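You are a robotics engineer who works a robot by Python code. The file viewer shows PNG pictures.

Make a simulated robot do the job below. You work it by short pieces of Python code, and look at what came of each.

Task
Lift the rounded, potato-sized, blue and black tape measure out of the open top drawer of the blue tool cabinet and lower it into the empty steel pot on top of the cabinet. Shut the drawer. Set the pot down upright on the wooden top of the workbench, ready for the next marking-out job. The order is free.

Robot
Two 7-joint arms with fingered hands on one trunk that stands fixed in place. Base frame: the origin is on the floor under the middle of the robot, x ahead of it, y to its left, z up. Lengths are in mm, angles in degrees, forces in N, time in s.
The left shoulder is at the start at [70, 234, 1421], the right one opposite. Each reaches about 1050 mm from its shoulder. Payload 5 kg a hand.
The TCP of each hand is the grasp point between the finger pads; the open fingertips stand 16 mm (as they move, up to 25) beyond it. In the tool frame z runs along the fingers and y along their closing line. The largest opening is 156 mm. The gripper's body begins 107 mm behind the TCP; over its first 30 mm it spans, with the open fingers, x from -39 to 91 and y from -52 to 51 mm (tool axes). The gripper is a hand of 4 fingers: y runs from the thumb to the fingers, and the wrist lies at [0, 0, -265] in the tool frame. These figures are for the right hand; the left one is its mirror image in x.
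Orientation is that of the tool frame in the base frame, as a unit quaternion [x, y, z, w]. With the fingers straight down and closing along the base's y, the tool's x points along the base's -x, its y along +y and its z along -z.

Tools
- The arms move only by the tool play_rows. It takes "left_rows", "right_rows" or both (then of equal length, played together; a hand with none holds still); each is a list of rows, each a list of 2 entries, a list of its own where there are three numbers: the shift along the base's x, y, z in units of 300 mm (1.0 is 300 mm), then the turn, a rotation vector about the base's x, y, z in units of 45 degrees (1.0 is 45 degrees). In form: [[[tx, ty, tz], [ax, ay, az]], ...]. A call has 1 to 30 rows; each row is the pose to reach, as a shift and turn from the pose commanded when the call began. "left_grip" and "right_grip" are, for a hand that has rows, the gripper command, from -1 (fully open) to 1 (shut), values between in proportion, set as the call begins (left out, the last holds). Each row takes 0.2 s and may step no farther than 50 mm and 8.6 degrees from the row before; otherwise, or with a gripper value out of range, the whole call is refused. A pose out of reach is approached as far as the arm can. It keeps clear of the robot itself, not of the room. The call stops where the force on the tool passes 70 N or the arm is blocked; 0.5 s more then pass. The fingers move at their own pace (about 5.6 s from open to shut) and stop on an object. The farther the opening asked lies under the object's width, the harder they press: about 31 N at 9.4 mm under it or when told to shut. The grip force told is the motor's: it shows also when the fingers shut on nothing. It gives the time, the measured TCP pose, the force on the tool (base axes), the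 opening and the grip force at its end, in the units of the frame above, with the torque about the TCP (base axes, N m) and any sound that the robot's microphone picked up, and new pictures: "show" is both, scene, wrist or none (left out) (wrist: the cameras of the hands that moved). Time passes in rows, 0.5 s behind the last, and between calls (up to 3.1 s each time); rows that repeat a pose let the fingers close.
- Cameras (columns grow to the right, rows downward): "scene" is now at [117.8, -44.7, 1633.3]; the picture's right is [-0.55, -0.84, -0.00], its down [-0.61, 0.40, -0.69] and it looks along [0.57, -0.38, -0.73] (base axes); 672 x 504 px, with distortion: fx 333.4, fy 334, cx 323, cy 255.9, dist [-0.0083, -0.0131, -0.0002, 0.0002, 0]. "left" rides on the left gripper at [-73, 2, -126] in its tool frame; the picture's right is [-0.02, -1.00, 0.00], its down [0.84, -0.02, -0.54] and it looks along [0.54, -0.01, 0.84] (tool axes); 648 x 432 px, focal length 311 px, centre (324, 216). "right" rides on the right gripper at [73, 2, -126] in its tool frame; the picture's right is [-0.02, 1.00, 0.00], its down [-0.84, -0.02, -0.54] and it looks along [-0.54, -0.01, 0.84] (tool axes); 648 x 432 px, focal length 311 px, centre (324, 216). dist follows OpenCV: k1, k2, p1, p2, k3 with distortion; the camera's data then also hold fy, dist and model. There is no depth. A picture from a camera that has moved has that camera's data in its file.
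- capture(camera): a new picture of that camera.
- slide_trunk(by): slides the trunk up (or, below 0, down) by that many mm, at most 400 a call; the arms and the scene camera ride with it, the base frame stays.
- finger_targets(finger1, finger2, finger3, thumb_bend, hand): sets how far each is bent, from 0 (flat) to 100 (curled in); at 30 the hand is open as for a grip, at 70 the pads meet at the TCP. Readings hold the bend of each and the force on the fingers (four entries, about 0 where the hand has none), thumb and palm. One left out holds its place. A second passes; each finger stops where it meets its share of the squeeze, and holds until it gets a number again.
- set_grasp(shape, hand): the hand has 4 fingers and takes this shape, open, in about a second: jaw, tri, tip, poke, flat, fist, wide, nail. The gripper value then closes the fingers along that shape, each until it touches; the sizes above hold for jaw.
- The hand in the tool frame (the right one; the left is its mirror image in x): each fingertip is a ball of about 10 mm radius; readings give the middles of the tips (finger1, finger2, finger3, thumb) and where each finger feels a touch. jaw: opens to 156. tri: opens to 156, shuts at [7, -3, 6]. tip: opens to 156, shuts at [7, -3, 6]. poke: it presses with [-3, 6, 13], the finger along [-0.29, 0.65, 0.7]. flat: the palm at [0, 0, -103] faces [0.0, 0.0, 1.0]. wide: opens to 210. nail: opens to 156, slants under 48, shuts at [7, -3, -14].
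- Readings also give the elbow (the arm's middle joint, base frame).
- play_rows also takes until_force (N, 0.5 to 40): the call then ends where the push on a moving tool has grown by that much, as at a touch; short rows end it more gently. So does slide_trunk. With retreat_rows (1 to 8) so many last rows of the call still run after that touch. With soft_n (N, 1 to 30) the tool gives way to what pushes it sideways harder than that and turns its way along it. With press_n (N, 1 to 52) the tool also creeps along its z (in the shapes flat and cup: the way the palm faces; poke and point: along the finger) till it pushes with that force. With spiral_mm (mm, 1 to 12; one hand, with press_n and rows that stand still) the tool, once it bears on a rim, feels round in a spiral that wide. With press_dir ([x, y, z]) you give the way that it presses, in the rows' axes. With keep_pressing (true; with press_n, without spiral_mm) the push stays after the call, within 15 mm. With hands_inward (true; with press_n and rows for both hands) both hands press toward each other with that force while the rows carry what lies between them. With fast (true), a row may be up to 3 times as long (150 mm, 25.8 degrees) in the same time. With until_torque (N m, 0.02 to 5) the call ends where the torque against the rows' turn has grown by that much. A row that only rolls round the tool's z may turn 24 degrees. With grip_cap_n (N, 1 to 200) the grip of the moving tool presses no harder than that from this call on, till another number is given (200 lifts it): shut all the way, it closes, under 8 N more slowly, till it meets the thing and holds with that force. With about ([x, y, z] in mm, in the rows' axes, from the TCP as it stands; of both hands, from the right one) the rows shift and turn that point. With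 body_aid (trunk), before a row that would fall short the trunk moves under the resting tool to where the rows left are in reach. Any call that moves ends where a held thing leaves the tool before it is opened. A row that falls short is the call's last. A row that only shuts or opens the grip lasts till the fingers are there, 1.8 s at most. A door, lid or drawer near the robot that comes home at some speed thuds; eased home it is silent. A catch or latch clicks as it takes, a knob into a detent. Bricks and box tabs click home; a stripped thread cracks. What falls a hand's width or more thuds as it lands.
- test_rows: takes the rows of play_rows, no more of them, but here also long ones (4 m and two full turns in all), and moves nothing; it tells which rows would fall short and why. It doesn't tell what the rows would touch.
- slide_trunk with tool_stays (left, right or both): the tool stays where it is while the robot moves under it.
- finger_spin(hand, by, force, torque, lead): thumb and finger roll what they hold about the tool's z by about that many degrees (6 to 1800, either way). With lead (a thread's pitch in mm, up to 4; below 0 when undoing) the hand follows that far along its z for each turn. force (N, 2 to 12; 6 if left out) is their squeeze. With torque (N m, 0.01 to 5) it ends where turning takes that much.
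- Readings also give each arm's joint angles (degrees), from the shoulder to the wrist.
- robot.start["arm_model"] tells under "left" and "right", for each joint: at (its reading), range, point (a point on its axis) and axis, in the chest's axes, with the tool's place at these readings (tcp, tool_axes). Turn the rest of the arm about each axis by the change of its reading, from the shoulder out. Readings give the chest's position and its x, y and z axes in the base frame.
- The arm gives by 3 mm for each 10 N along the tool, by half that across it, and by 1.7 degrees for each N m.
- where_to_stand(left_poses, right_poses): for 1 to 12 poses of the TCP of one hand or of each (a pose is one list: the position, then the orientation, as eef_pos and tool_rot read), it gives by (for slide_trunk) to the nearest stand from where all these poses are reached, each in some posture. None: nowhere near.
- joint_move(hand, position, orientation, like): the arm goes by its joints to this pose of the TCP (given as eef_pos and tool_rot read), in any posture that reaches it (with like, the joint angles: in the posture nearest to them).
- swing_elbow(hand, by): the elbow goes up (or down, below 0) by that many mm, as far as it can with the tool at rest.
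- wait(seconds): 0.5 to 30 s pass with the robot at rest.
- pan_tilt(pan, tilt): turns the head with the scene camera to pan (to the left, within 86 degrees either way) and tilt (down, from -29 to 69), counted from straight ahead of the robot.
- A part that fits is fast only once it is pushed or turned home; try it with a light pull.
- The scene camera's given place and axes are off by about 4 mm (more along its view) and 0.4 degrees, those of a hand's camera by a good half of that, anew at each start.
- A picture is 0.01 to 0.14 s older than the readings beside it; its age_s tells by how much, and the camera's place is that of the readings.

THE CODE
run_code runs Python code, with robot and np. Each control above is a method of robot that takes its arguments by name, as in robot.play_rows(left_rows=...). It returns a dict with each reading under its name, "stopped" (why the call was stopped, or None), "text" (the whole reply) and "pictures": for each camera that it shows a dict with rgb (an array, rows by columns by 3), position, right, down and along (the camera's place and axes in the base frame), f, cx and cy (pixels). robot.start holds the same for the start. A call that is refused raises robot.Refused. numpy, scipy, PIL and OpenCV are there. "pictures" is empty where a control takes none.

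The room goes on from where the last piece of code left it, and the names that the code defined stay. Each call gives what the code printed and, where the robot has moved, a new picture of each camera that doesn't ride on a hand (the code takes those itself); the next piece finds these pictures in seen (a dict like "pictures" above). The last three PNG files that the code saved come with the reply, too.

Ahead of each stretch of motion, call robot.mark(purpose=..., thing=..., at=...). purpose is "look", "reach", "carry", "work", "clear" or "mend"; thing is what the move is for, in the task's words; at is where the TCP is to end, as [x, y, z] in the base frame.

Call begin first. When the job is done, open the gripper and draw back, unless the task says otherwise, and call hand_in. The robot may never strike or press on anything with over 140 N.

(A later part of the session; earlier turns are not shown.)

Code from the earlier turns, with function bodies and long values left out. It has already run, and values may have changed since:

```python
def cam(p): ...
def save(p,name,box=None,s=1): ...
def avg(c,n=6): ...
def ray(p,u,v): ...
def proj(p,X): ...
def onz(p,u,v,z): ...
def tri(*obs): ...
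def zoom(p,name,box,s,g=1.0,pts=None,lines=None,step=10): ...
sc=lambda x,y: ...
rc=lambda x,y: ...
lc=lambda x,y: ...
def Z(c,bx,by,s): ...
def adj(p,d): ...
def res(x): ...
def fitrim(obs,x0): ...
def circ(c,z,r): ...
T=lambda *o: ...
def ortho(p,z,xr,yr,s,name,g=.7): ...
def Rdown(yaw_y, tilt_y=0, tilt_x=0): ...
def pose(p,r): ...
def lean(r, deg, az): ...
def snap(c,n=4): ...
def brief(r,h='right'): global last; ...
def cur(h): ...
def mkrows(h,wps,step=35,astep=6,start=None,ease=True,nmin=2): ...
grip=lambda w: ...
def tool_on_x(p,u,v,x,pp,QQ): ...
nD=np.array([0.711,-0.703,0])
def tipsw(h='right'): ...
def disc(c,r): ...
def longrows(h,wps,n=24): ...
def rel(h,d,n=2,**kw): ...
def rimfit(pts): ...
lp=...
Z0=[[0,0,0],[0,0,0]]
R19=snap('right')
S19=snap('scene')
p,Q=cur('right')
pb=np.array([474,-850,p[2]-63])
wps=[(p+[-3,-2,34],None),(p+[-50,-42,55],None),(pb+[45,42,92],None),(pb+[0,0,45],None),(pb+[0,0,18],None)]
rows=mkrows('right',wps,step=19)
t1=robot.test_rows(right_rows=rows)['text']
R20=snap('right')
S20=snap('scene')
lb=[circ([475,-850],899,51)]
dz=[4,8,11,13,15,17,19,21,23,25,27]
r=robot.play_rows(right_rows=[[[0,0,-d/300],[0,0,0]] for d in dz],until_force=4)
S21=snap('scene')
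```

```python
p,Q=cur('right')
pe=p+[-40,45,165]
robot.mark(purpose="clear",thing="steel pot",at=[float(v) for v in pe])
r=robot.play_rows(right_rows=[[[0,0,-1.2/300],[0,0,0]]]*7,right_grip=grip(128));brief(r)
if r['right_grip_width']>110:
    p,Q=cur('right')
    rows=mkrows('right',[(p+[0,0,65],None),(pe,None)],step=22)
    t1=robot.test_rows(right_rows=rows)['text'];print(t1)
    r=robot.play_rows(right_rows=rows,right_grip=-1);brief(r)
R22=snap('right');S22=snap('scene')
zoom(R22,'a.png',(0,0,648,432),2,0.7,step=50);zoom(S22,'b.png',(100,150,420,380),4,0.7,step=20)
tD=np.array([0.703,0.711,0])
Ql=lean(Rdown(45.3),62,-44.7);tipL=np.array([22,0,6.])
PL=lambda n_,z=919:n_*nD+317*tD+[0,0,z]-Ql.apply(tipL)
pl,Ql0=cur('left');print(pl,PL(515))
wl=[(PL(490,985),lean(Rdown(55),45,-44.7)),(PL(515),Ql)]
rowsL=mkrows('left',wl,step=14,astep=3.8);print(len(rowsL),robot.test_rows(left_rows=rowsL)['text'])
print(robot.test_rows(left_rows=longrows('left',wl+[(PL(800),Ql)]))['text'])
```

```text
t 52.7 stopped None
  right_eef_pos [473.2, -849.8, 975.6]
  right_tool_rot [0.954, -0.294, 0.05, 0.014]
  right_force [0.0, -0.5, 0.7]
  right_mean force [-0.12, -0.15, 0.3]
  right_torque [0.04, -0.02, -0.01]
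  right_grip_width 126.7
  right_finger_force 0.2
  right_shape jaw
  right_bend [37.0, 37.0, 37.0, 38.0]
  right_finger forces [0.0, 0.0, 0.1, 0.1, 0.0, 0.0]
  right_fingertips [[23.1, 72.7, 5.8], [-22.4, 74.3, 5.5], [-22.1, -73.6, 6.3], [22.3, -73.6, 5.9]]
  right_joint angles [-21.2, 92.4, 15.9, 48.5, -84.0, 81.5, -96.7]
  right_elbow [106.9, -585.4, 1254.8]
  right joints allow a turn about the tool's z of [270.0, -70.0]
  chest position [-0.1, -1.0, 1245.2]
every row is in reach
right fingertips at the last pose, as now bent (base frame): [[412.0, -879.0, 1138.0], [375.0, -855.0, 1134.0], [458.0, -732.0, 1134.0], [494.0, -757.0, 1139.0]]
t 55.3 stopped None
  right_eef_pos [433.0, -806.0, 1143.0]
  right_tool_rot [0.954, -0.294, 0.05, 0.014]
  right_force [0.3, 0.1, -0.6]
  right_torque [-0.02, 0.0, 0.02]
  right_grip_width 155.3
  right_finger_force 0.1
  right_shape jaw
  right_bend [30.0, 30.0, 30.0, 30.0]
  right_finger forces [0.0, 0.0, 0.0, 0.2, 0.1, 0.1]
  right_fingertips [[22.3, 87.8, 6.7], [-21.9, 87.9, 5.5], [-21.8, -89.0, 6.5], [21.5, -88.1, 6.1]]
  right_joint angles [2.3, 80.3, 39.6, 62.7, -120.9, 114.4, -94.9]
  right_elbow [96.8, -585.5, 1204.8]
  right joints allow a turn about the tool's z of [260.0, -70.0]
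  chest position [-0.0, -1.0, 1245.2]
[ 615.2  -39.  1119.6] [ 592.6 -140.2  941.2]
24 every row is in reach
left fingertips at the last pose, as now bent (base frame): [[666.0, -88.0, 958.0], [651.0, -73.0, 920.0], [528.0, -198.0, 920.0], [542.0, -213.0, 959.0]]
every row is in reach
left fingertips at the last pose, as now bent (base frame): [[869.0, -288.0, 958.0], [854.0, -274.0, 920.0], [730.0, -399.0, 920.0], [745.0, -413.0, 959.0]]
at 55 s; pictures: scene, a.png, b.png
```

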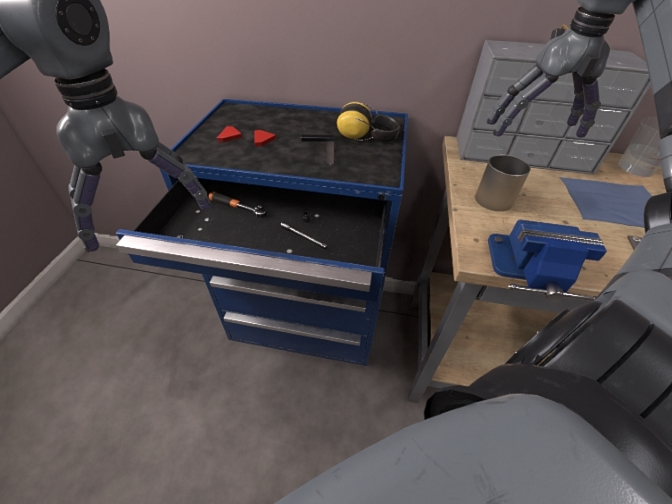

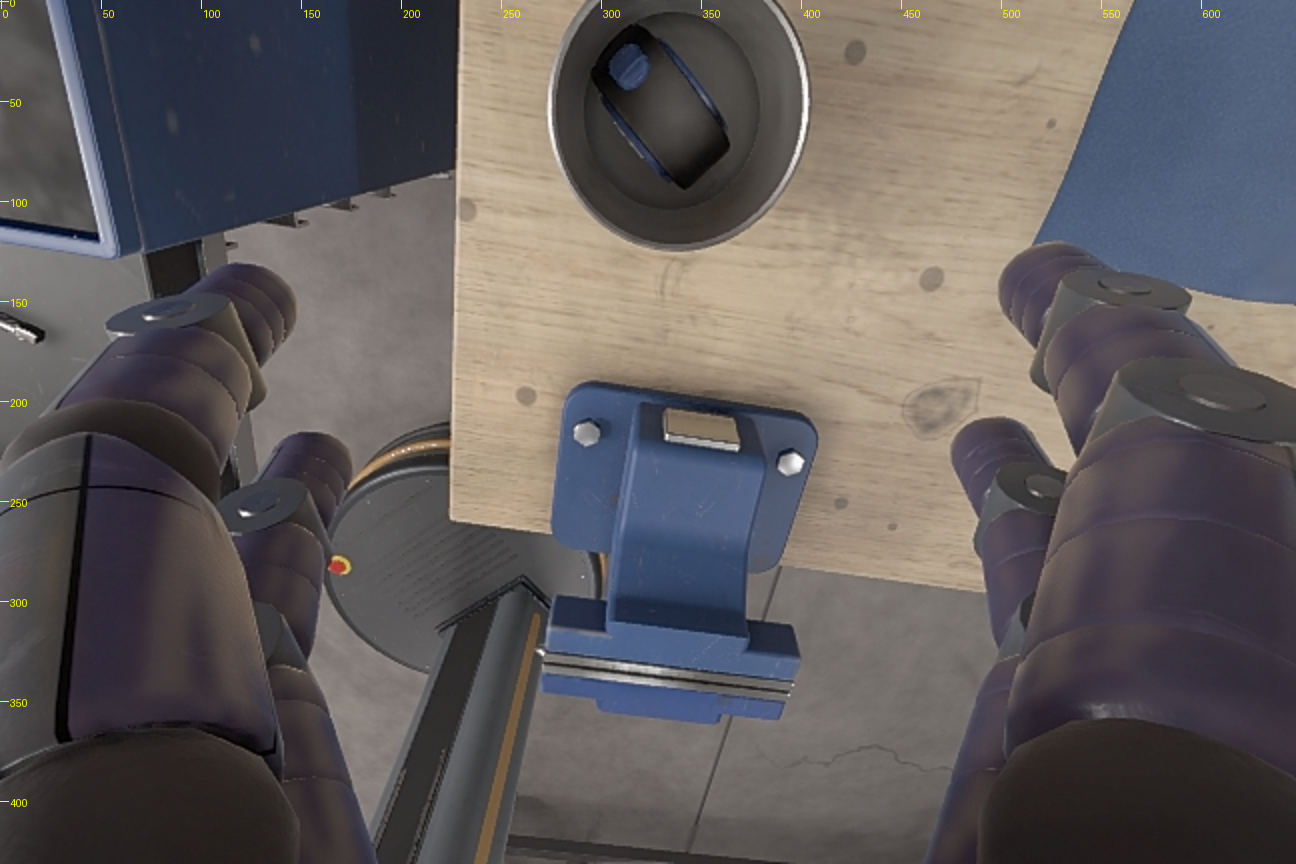

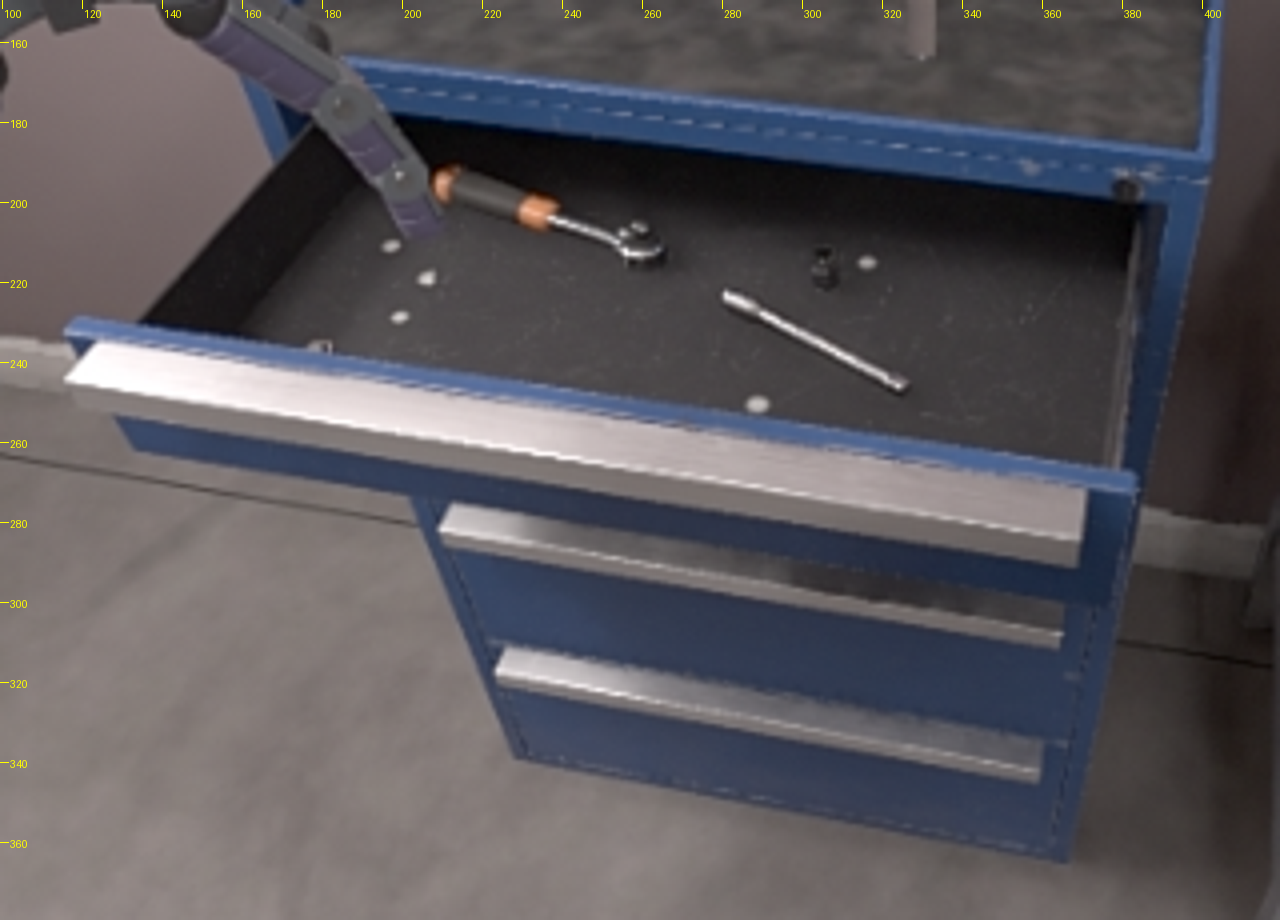

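```python
zs=Z('s',100,150,4)
def on_n(p_,u,v,n_):
    o,d=ray(p_,u,v);return o+d*(n_-o@nD)/(d@nD)
for q in[(1080,538),(1077,567),(66,380),(76,406)]:
    w=on_n(S22,*zs(*q)[1:],547.5);print(w,w@tD)
robot.mark(purpose="reach",thing="top drawer",at=[float(v) for v in PL(518)])
wl=[(PL(494,985),lean(Rdown(55),45,-44.7)),(PL(518),Ql)]
rowsL=mkrows('left',wl,step=14,astep=3.8)
r=robot.play_rows(left_rows=rowsL,left_grip=0.92);brief(r,'left');print(tipsw('left'),tipsw('left')@nD)
L23=snap('left');S23=snap('scene')
hl=[np.array([547.5*nD+t*tD+[0,0,z] for t in(200,430)]) for z in(929,909)]
zoom(L23,'a.png',(0,0,648,432),2,0.7,step=50,lines=hl);zoom(S23,'b.png',(60,120,420,380),3,0.7,step=20)
```

```text
[ 412.1 -362.   926.3] 32.36146690721034
[ 411.6 -362.6  902.6] 31.5381987394879
[816.3  46.8 929.9] 607.1687474003649
[819.5  50.  908. ] 611.6133237571975
t 60.5 stopped None
  left_eef_pos [596.0, -141.2, 941.7]
  left_tool_rot [0.326, 0.793, -0.197, 0.476]
  left_force [-0.4, 0.2, 0.6]
  left_torque [0.01, 0.01, 0.02]
  left_grip_width 6.0
  left_finger_force 0.2
  left_shape jaw
  left_bend [69.0, 69.0, 69.0, 68.0]
  left_finger forces [0.0, 0.1, 0.0, 0.0, 0.0, 0.1]
  left_fingertips [[-21.5, 11.7, 6.3], [22.1, 11.5, 6.5], [22.1, -11.8, 6.0], [-21.7, -12.7, 6.6]]
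  left_joint angles [70.2, 39.9, -87.8, 115.8, -154.8, 38.9, -34.5]
  left_elbow [344.7, 434.1, 1147.0]
  left joints allow a turn about the tool's z of [170.0, -250.0]
  chest position [0.7, -0.5, 1243.5]
[[ 615.4 -143.9  957.7]
 [ 600.8 -129.8  919.1]
 [ 584.1 -146.   919.4]
 [ 598.5 -161.5  957.8]] [538.7 518.4 517.9 539. ]
at 60 s; pictures: scene, a.png, b.png
```

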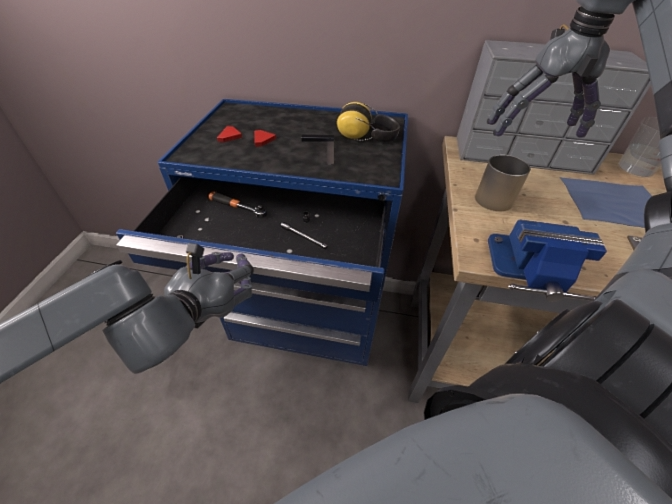

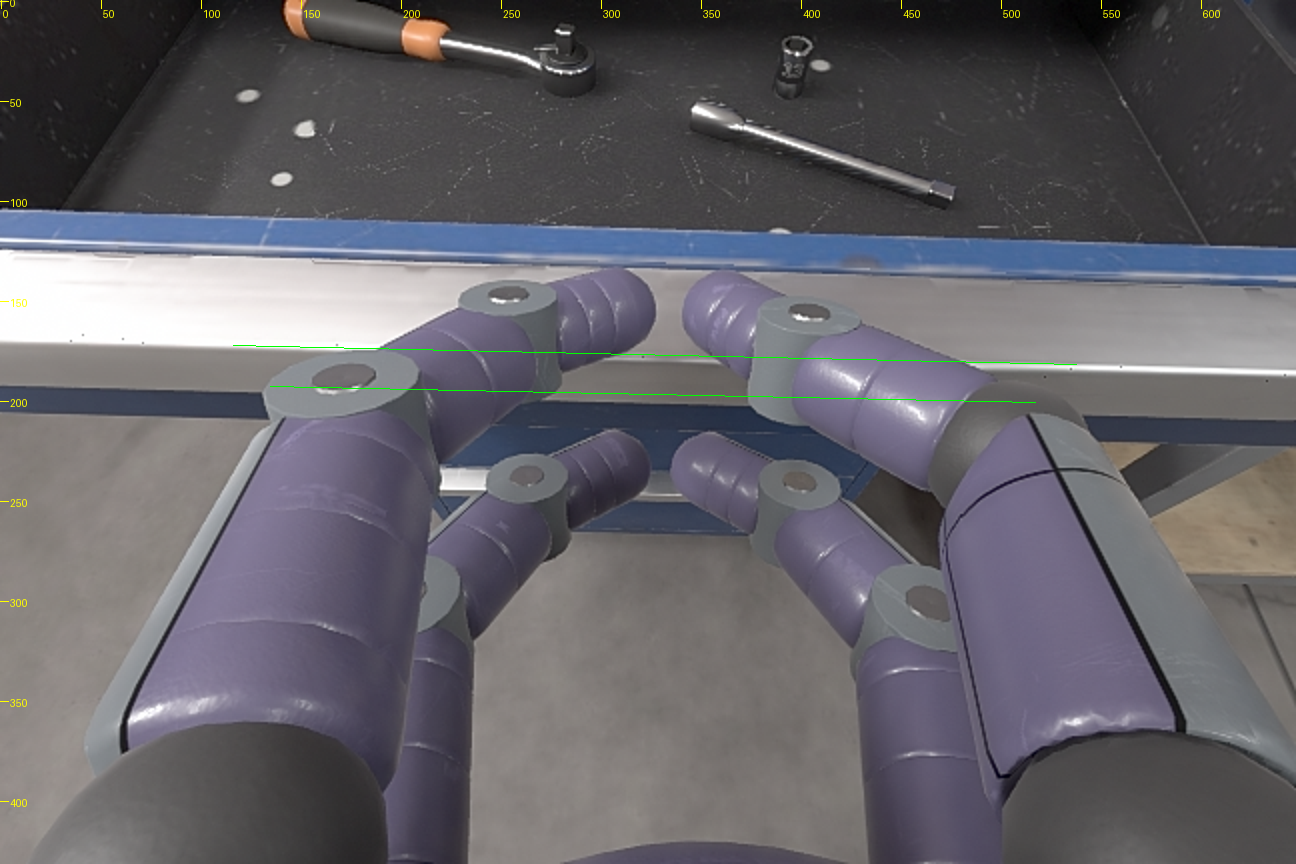

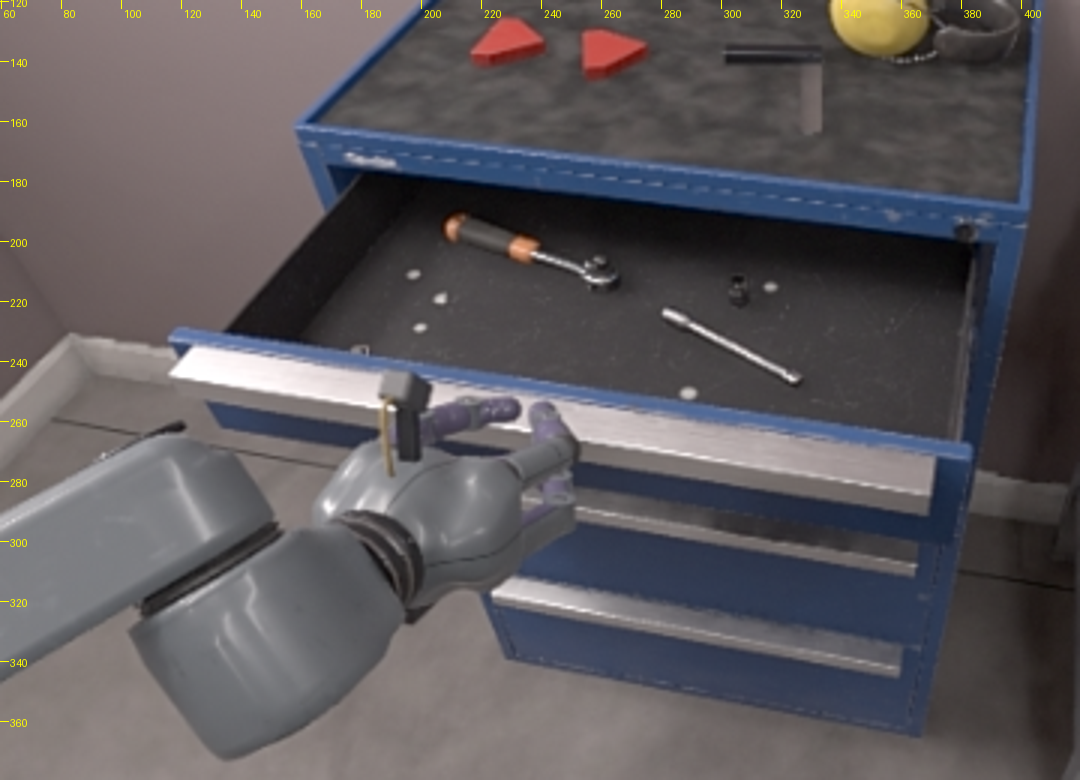

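```python
nP=np.array([0.709,-0.705,0])
robot.mark(purpose="work",thing="top drawer",at=[float(v) for v in PL(790)])
steps=[5,6,5,4,4,5,7,9,11,13,14,14,14,14,14,14,14,14,13,12,10,8,7,6,5]
s_=np.cumsum(steps);print(s_[-1])
rows=[[list(map(float,(nP*s+[0,0,-min(2,s/6)])/300)),[0,0,0]] for s in s_]
t1=robot.test_rows(left_rows=rows)['text'];print(t1)
if t1.startswith('every'):
    r=robot.play_rows(left_rows=rows);brief(r,'left');print(tipsw('left'),tipsw('left')@nD)
L24=snap('left');S24=snap('scene')
zoom(L24,'a.png',(0,0,648,432),2,0.7,step=50);zoom(S24,'b.png',(130,120,430,380),4,0.7,step=20)
```

```text
242
every row is in reach
left fingertips at the last pose, as now bent (base frame): [[786.0, -314.0, 957.0], [772.0, -300.0, 918.0], [755.0, -317.0, 918.0], [769.0, -332.0, 957.0]]
t 65.9 stopped None
  left_eef_pos [766.1, -313.4, 939.7]
  left_tool_rot [0.326, 0.793, -0.197, 0.475]
  left_force [0.6, -0.1, -0.2]
  left_torque [0.01, 0.0, 0.03]
  left_grip_width 5.9
  left_finger_force 0.0
  left_shape jaw
  left_bend [69.0, 68.0, 68.0, 68.0]
  left_finger forces [0.1, 0.0, 0.0, 0.1, 0.0, 0.1]
  left_fingertips [[-21.5, 11.7, 6.3], [22.5, 13.0, 6.6], [21.9, -12.8, 7.1], [-21.7, -12.7, 6.6]]
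  left_joint angles [77.3, 3.4, -91.6, 62.1, -133.0, 24.4, -52.3]
  left_elbow [410.7, 223.0, 1165.6]
  left joints allow a turn about the tool's z of [210.0, -180.0]
  chest position [0.7, -0.7, 1243.6]
[[ 785.5 -316.1  955.7]
 [ 771.8 -300.9  916.7]
 [ 754.2 -319.7  917.1]
 [ 768.6 -333.7  955.8]] [780.7 760.3 760.9 781. ]
at 66 s; pictures: scene, a.png, b.png
```

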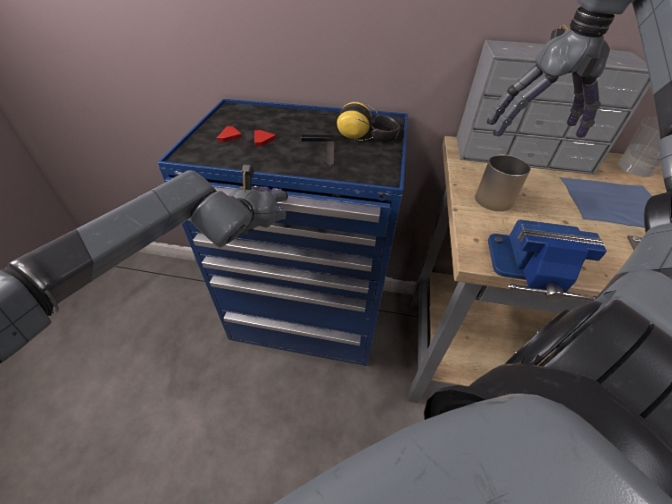

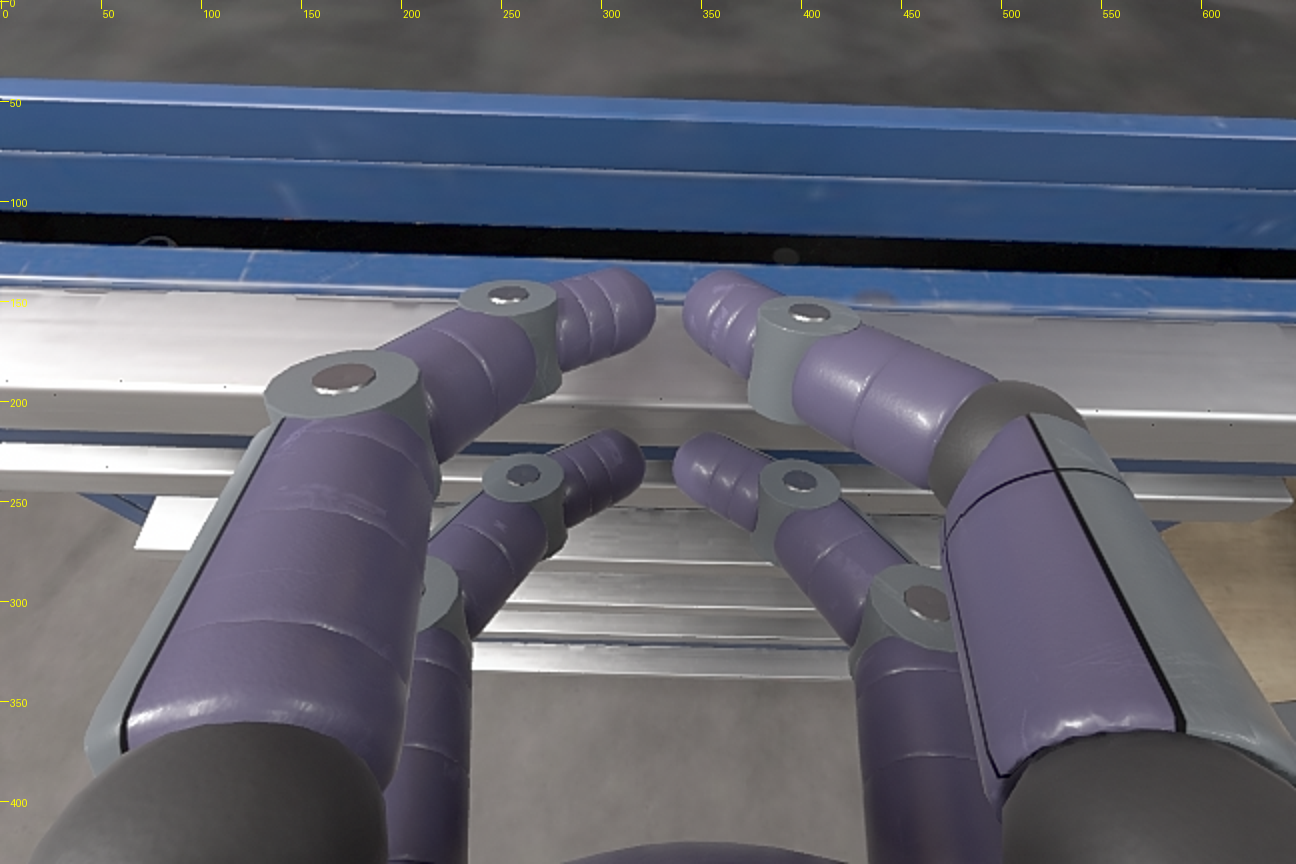

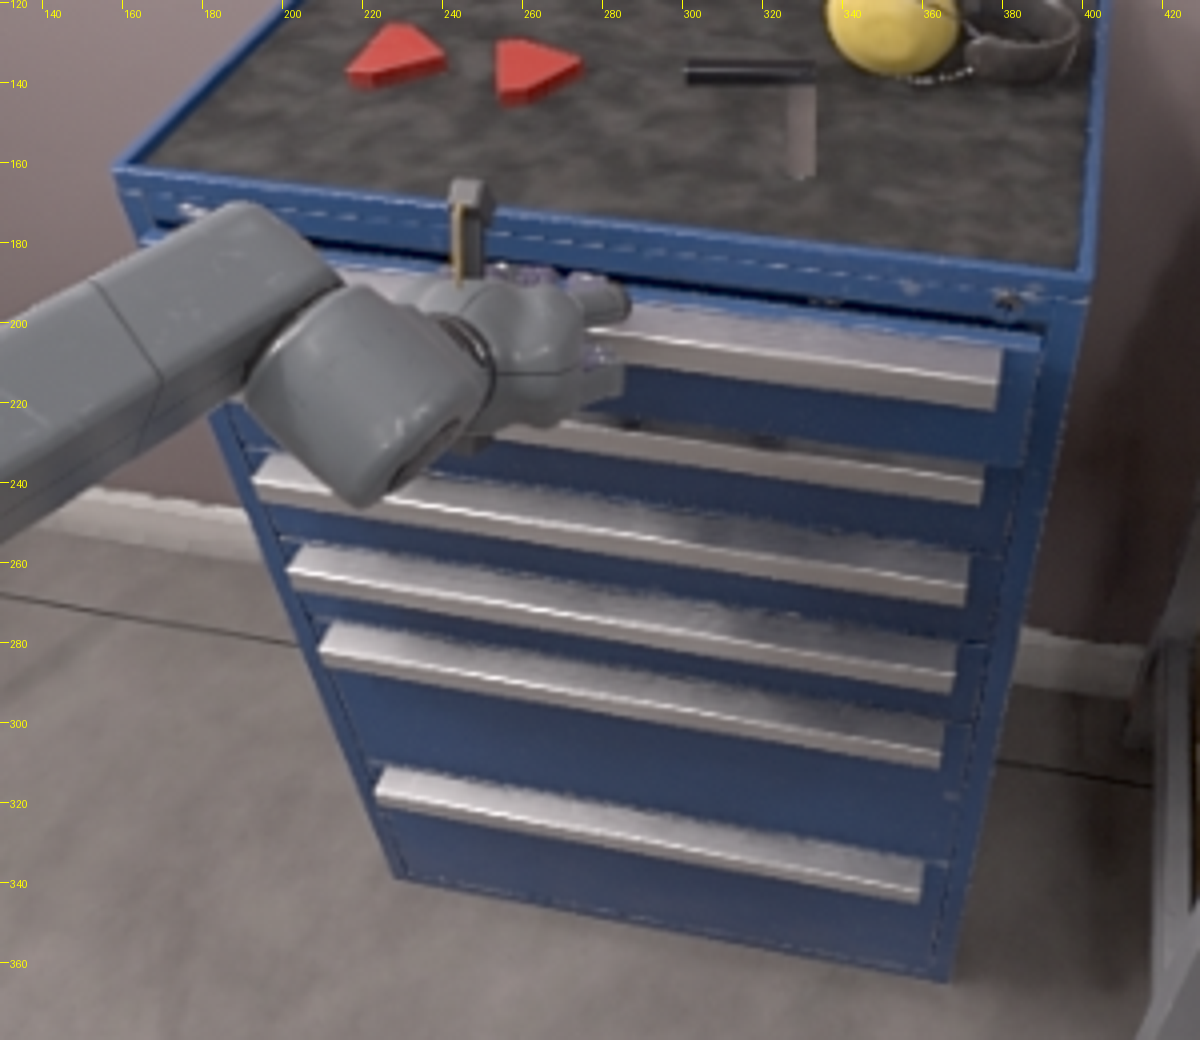

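```python
s_=np.cumsum([4,4,4,4,3,3,2,2,2,2,2,2,2,2])
rows=[[list(map(float,nP*s/300)),[0,0,0]] for s in s_]
r=robot.play_rows(left_rows=rows,until_force=14);brief(r,'left');print(tipsw('left'),tipsw('left')@nD)
L25=snap('left');S25=snap('scene')
zoom(L25,'a.png',(0,0,648,432),2,0.7,step=50);zoom(S25,'b.png',(300,160,420,290),8,0.7,step=20)
```

```text
t 68.8 stopped stopped in row 12 (left hand): the force on the tool changed by as much as was asked; the commanded pose now lies on the row's line, as far along as the tool got
  left_eef_pos [784.8, -330.6, 939.0]
  left_tool_rot [0.326, 0.794, -0.196, 0.473]
  left_force [-3.8, 2.9, -0.5]
  left_torque [0.03, 0.07, -0.03]
  left_grip_width 6.7
  left_finger_force 0.1
  left_shape jaw
  left_bend [69.0, 68.0, 69.0, 68.0]
  left_finger forces [0.1, 1.0, 2.7, 0.0, 0.1, 0.0]
  left_fingertips [[-21.5, 11.7, 6.3], [22.5, 13.0, 6.4], [22.7, -11.6, 6.0], [-21.7, -12.7, 6.6]]
  left_touch [None, [15.7, 11.0, 17.3], [15.4, -9.9, 17.0], None]
  left_joint angles [77.7, -1.8, -92.9, 53.0, -125.3, 21.5, -59.3]
  left_elbow [408.7, 191.0, 1170.0]
  left joints allow a turn about the tool's z of [170.0, -180.0]
  chest position [0.3, -0.2, 1243.6]
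  heard click
  stopped in row 12 (left hand) the force on the tool changed by as much as was asked; the commanded pose now lies on the row's line, as far along as the tool got
[[ 804.3 -333.3  954.9]
 [ 790.3 -317.9  916.1]
 [ 772.7 -335.   916.2]
 [ 787.3 -350.9  955. ]] [806.2 785.4 784.9 806.5]
at 69 s; pictures: scene, a.png, b.png
```

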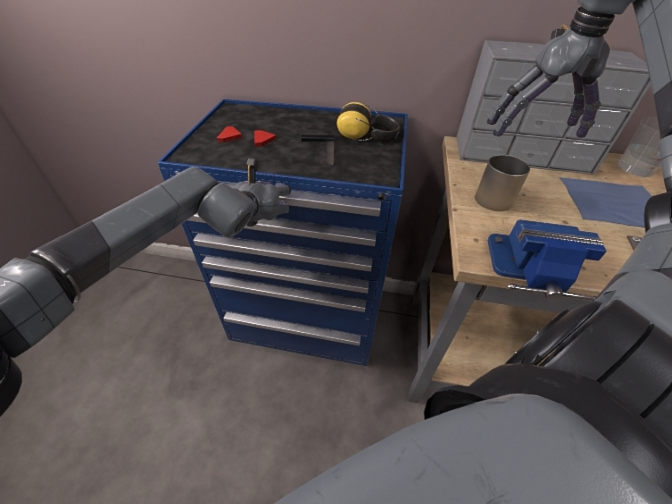

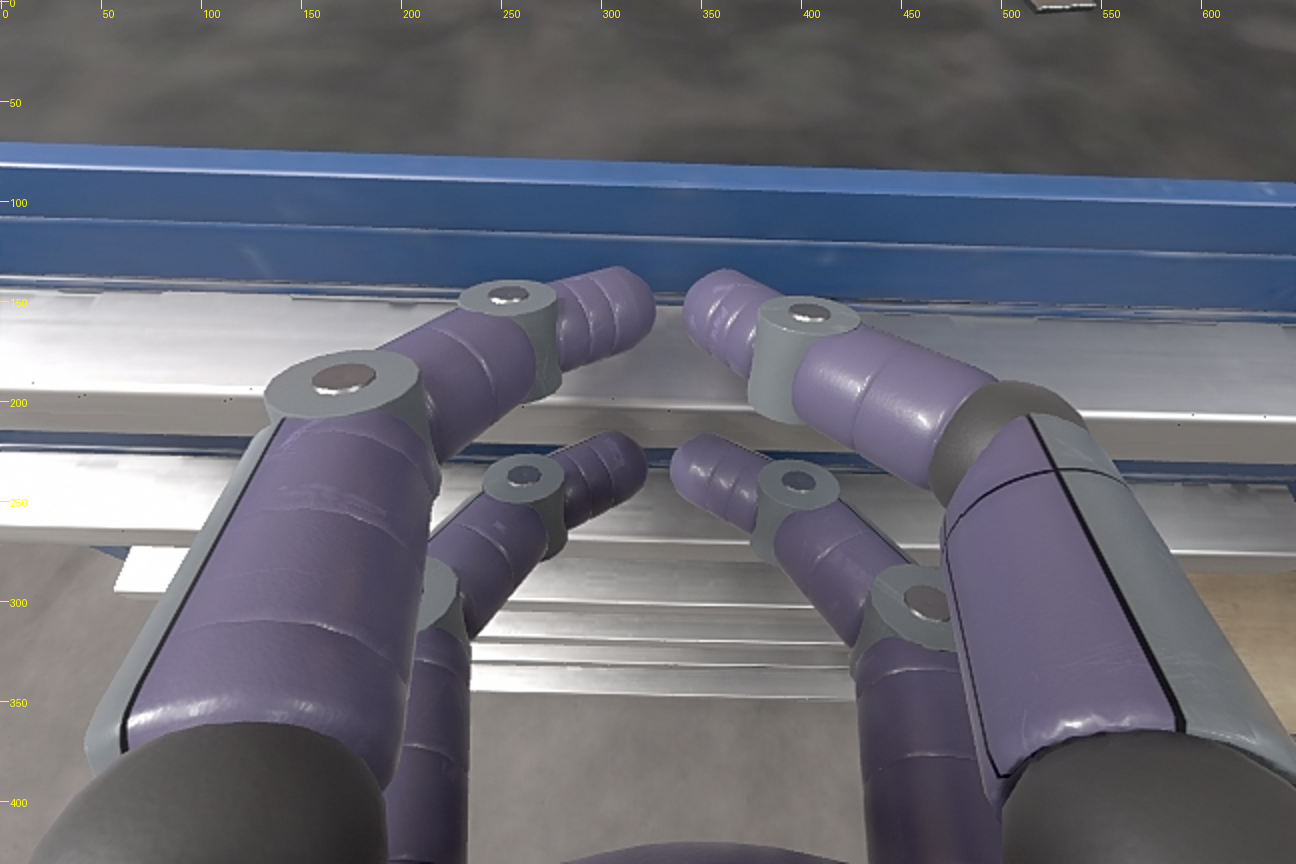

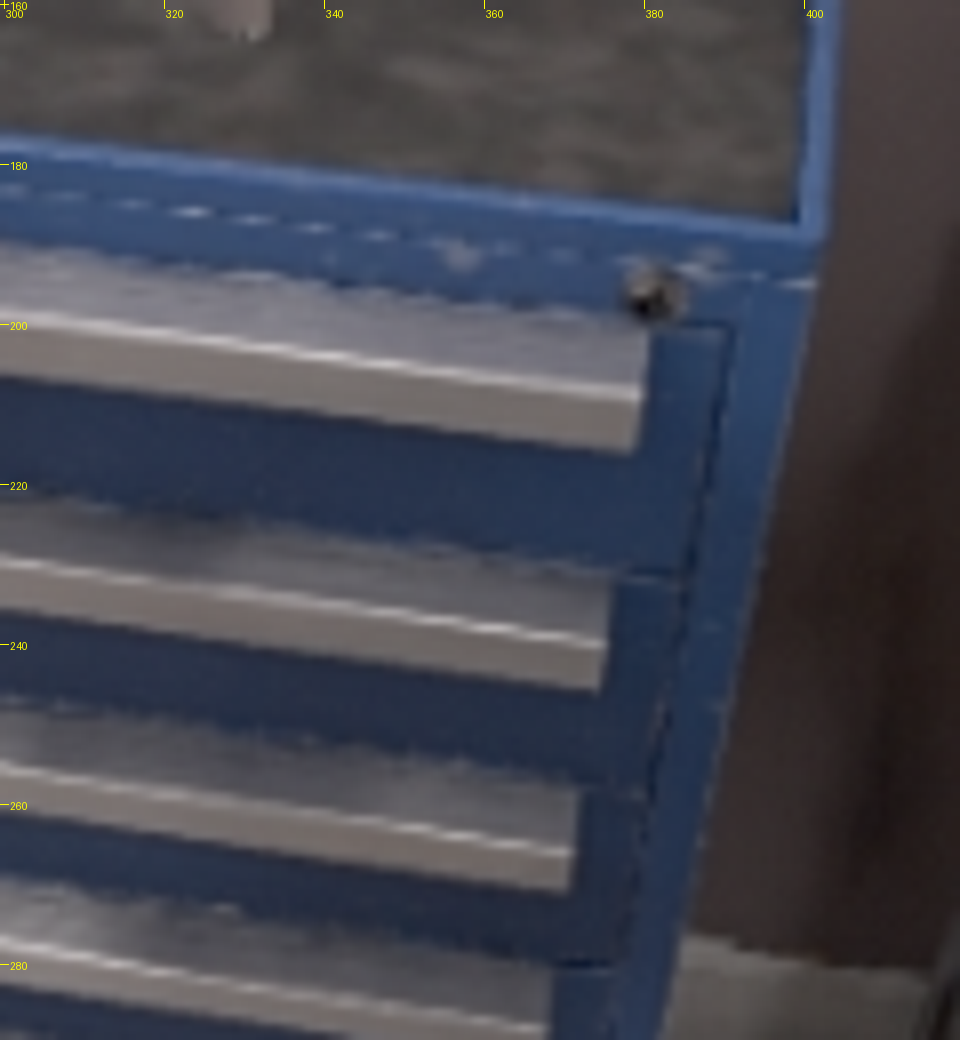

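```python
p,Q=cur('left');pe=p-200*nP+[0,0,80]
robot.mark(purpose="clear",thing="top drawer",at=[float(v) for v in pe])
rows=mkrows('left',[(p-50*nP+[0,0,8],None),(pe,None)],step=16)
t1=robot.test_rows(left_rows=rows)['text'];print(t1)
r=robot.play_rows(left_rows=rows,left_grip=-1);brief(r,'left')
L26=snap('left');S26=snap('scene');R26=snap('right')
zoom(L26,'a.png',(0,0,648,432),2,0.7,step=50);zoom(S26,'b.png',(130,30,672,380),2.5,0.8,step=50);zoom(R26,'c.png',(0,0,648,432),2,0.7,step=50)
```

```text
every row is in reach
left fingertips at the last pose, as now bent (base frame): [[664.0, -193.0, 1037.0], [650.0, -178.0, 998.0], [633.0, -196.0, 998.0], [647.0, -211.0, 1037.0]]
t 72.5 stopped None
  left_eef_pos [643.9, -190.9, 1018.9]
  left_tool_rot [0.326, 0.792, -0.198, 0.477]
  left_force [-1.4, -0.5, 0.3]
  left_torque [0.02, 0.0, 0.02]
  left_grip_width 155.0
  left_finger_force 0.0
  left_shape jaw
  left_bend [30.0, 30.0, 30.0, 30.0]
  left_finger forces [0.0, 0.0, 0.1, 0.1, 0.0, 0.0]
  left_fingertips [[-22.7, 87.0, 6.1], [21.9, 87.6, 6.1], [22.2, -88.2, 5.7], [-21.5, -87.7, 5.3]]
  left_joint angles [79.5, 31.1, -86.3, 106.0, -141.5, 40.4, -40.2]
  left_elbow [383.4, 383.4, 1189.8]
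  left joints allow a turn about the tool's z of [210.0, -240.0]
  chest position [-0.2, -1.4, 1244.4]
at 73 s; pictures: scene, a.png, b.png, c.png
```

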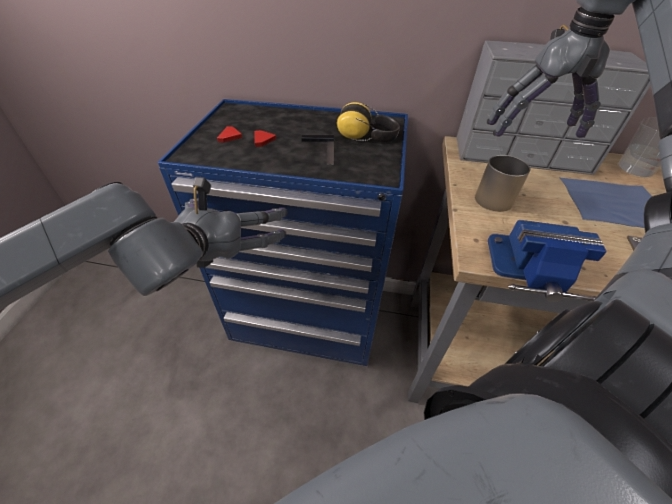

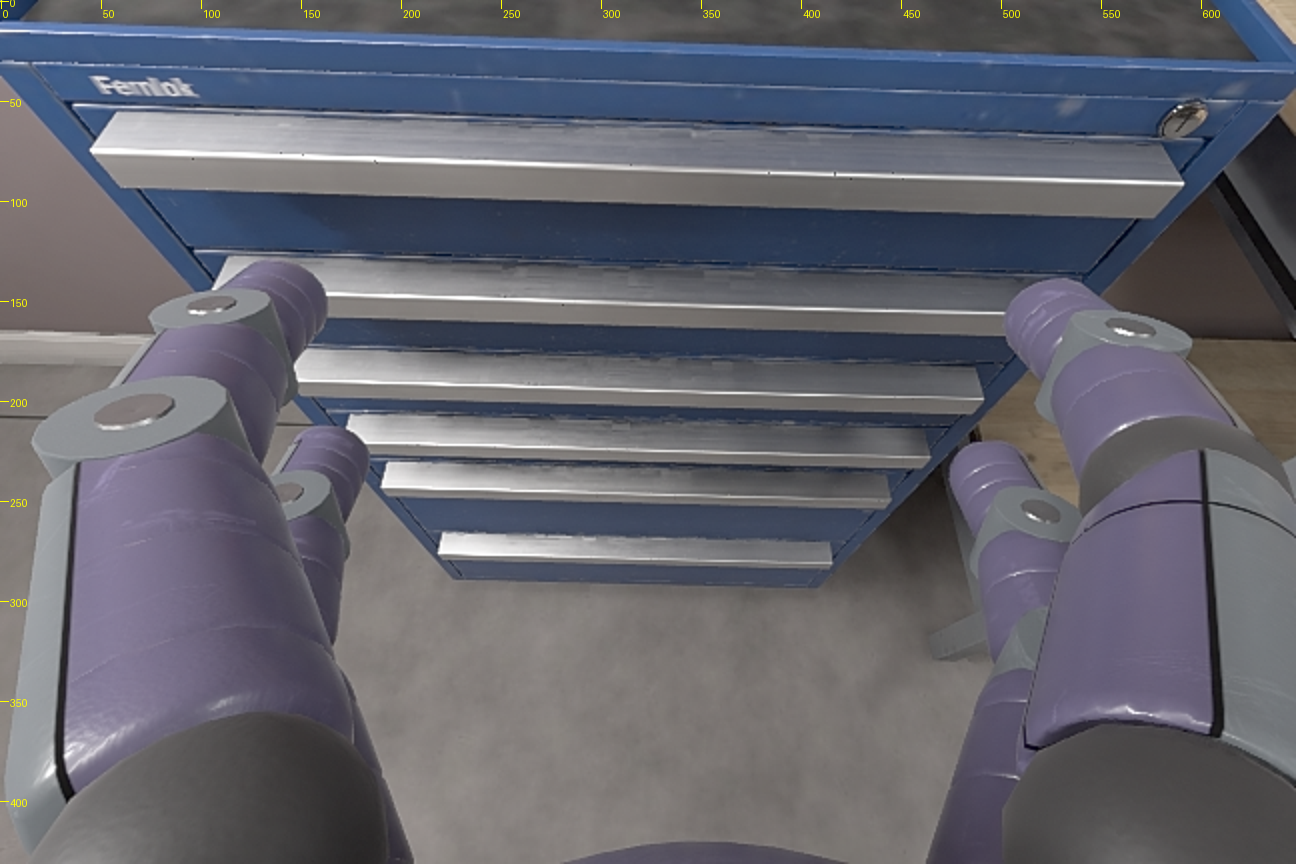

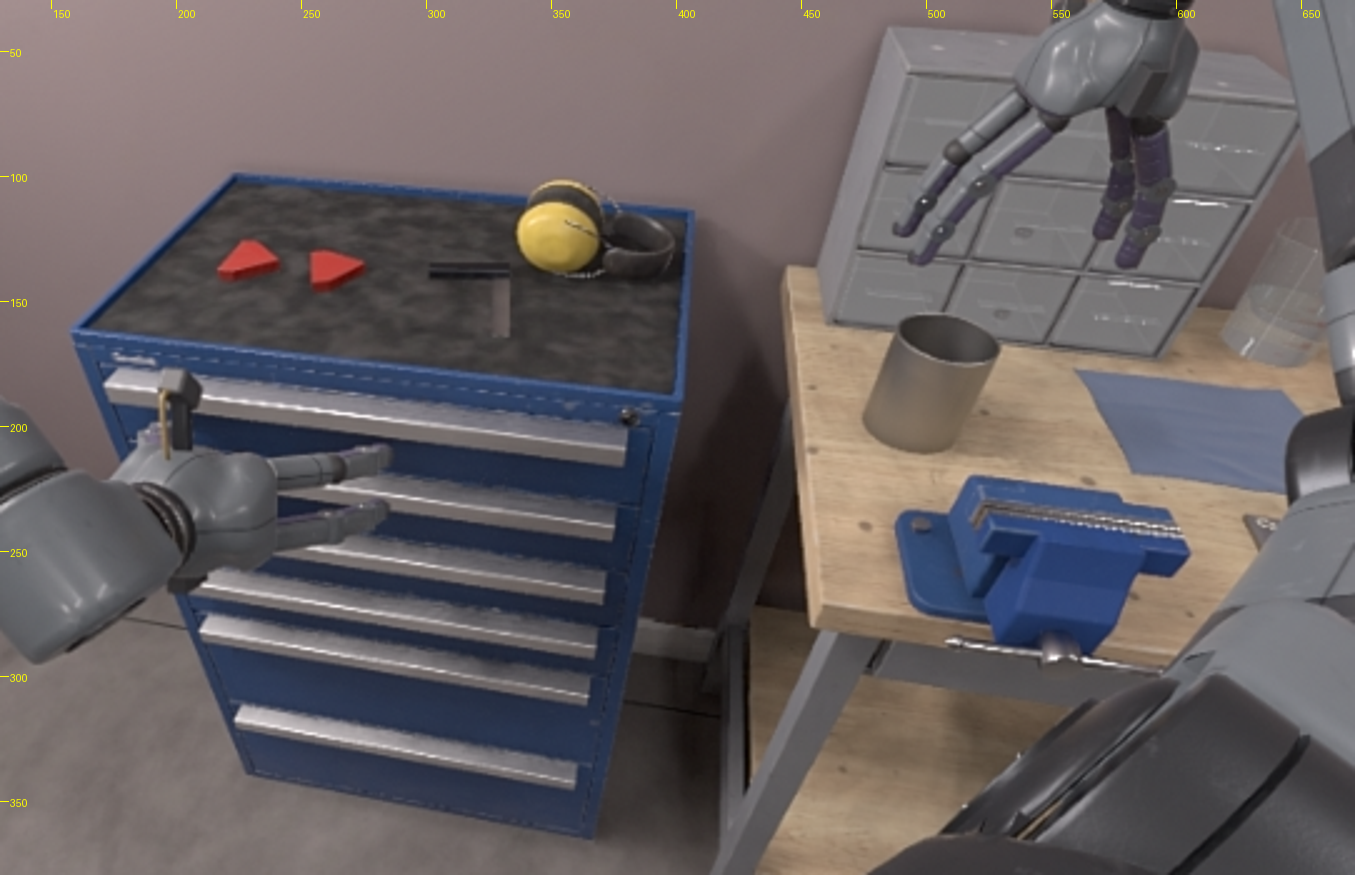

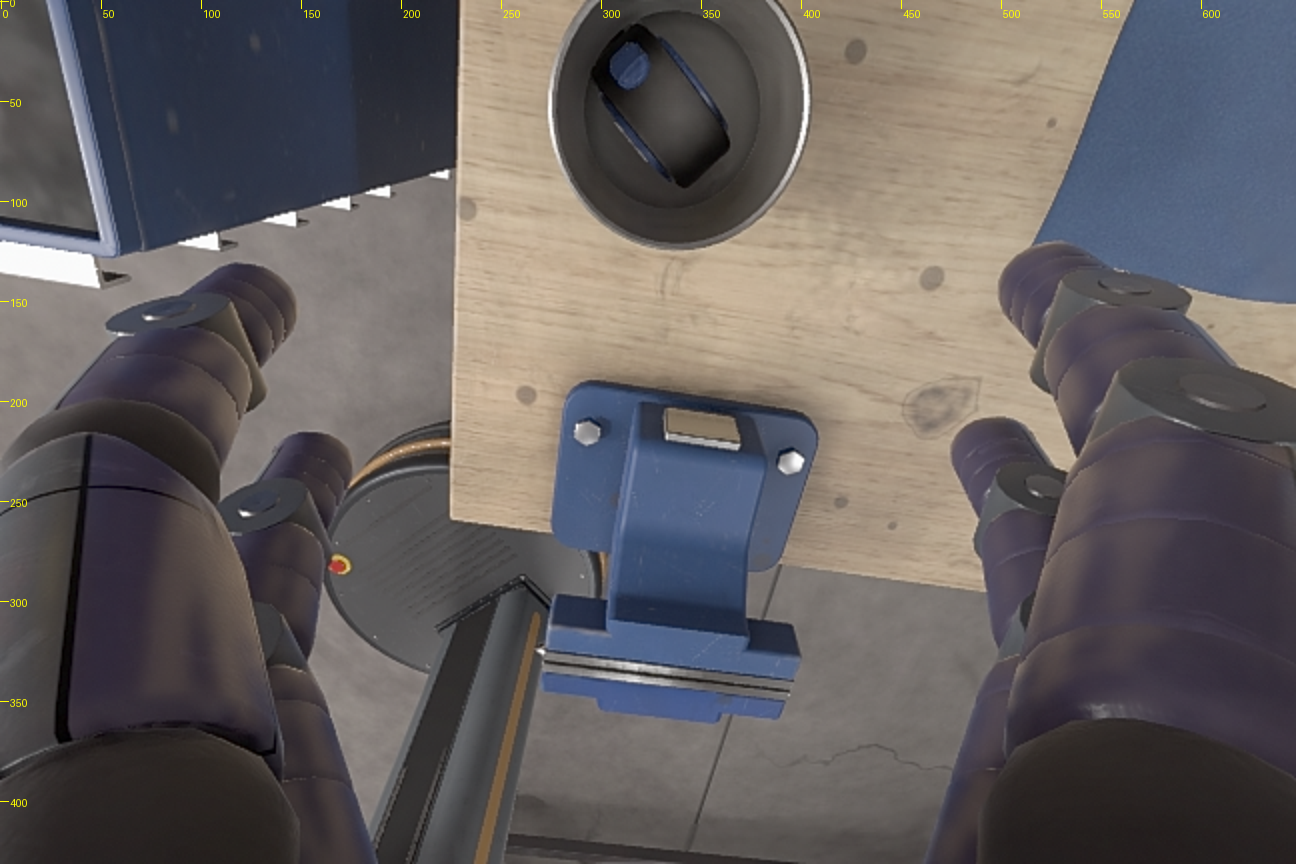

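Request:
hand_in()

```text
Handed in.
```

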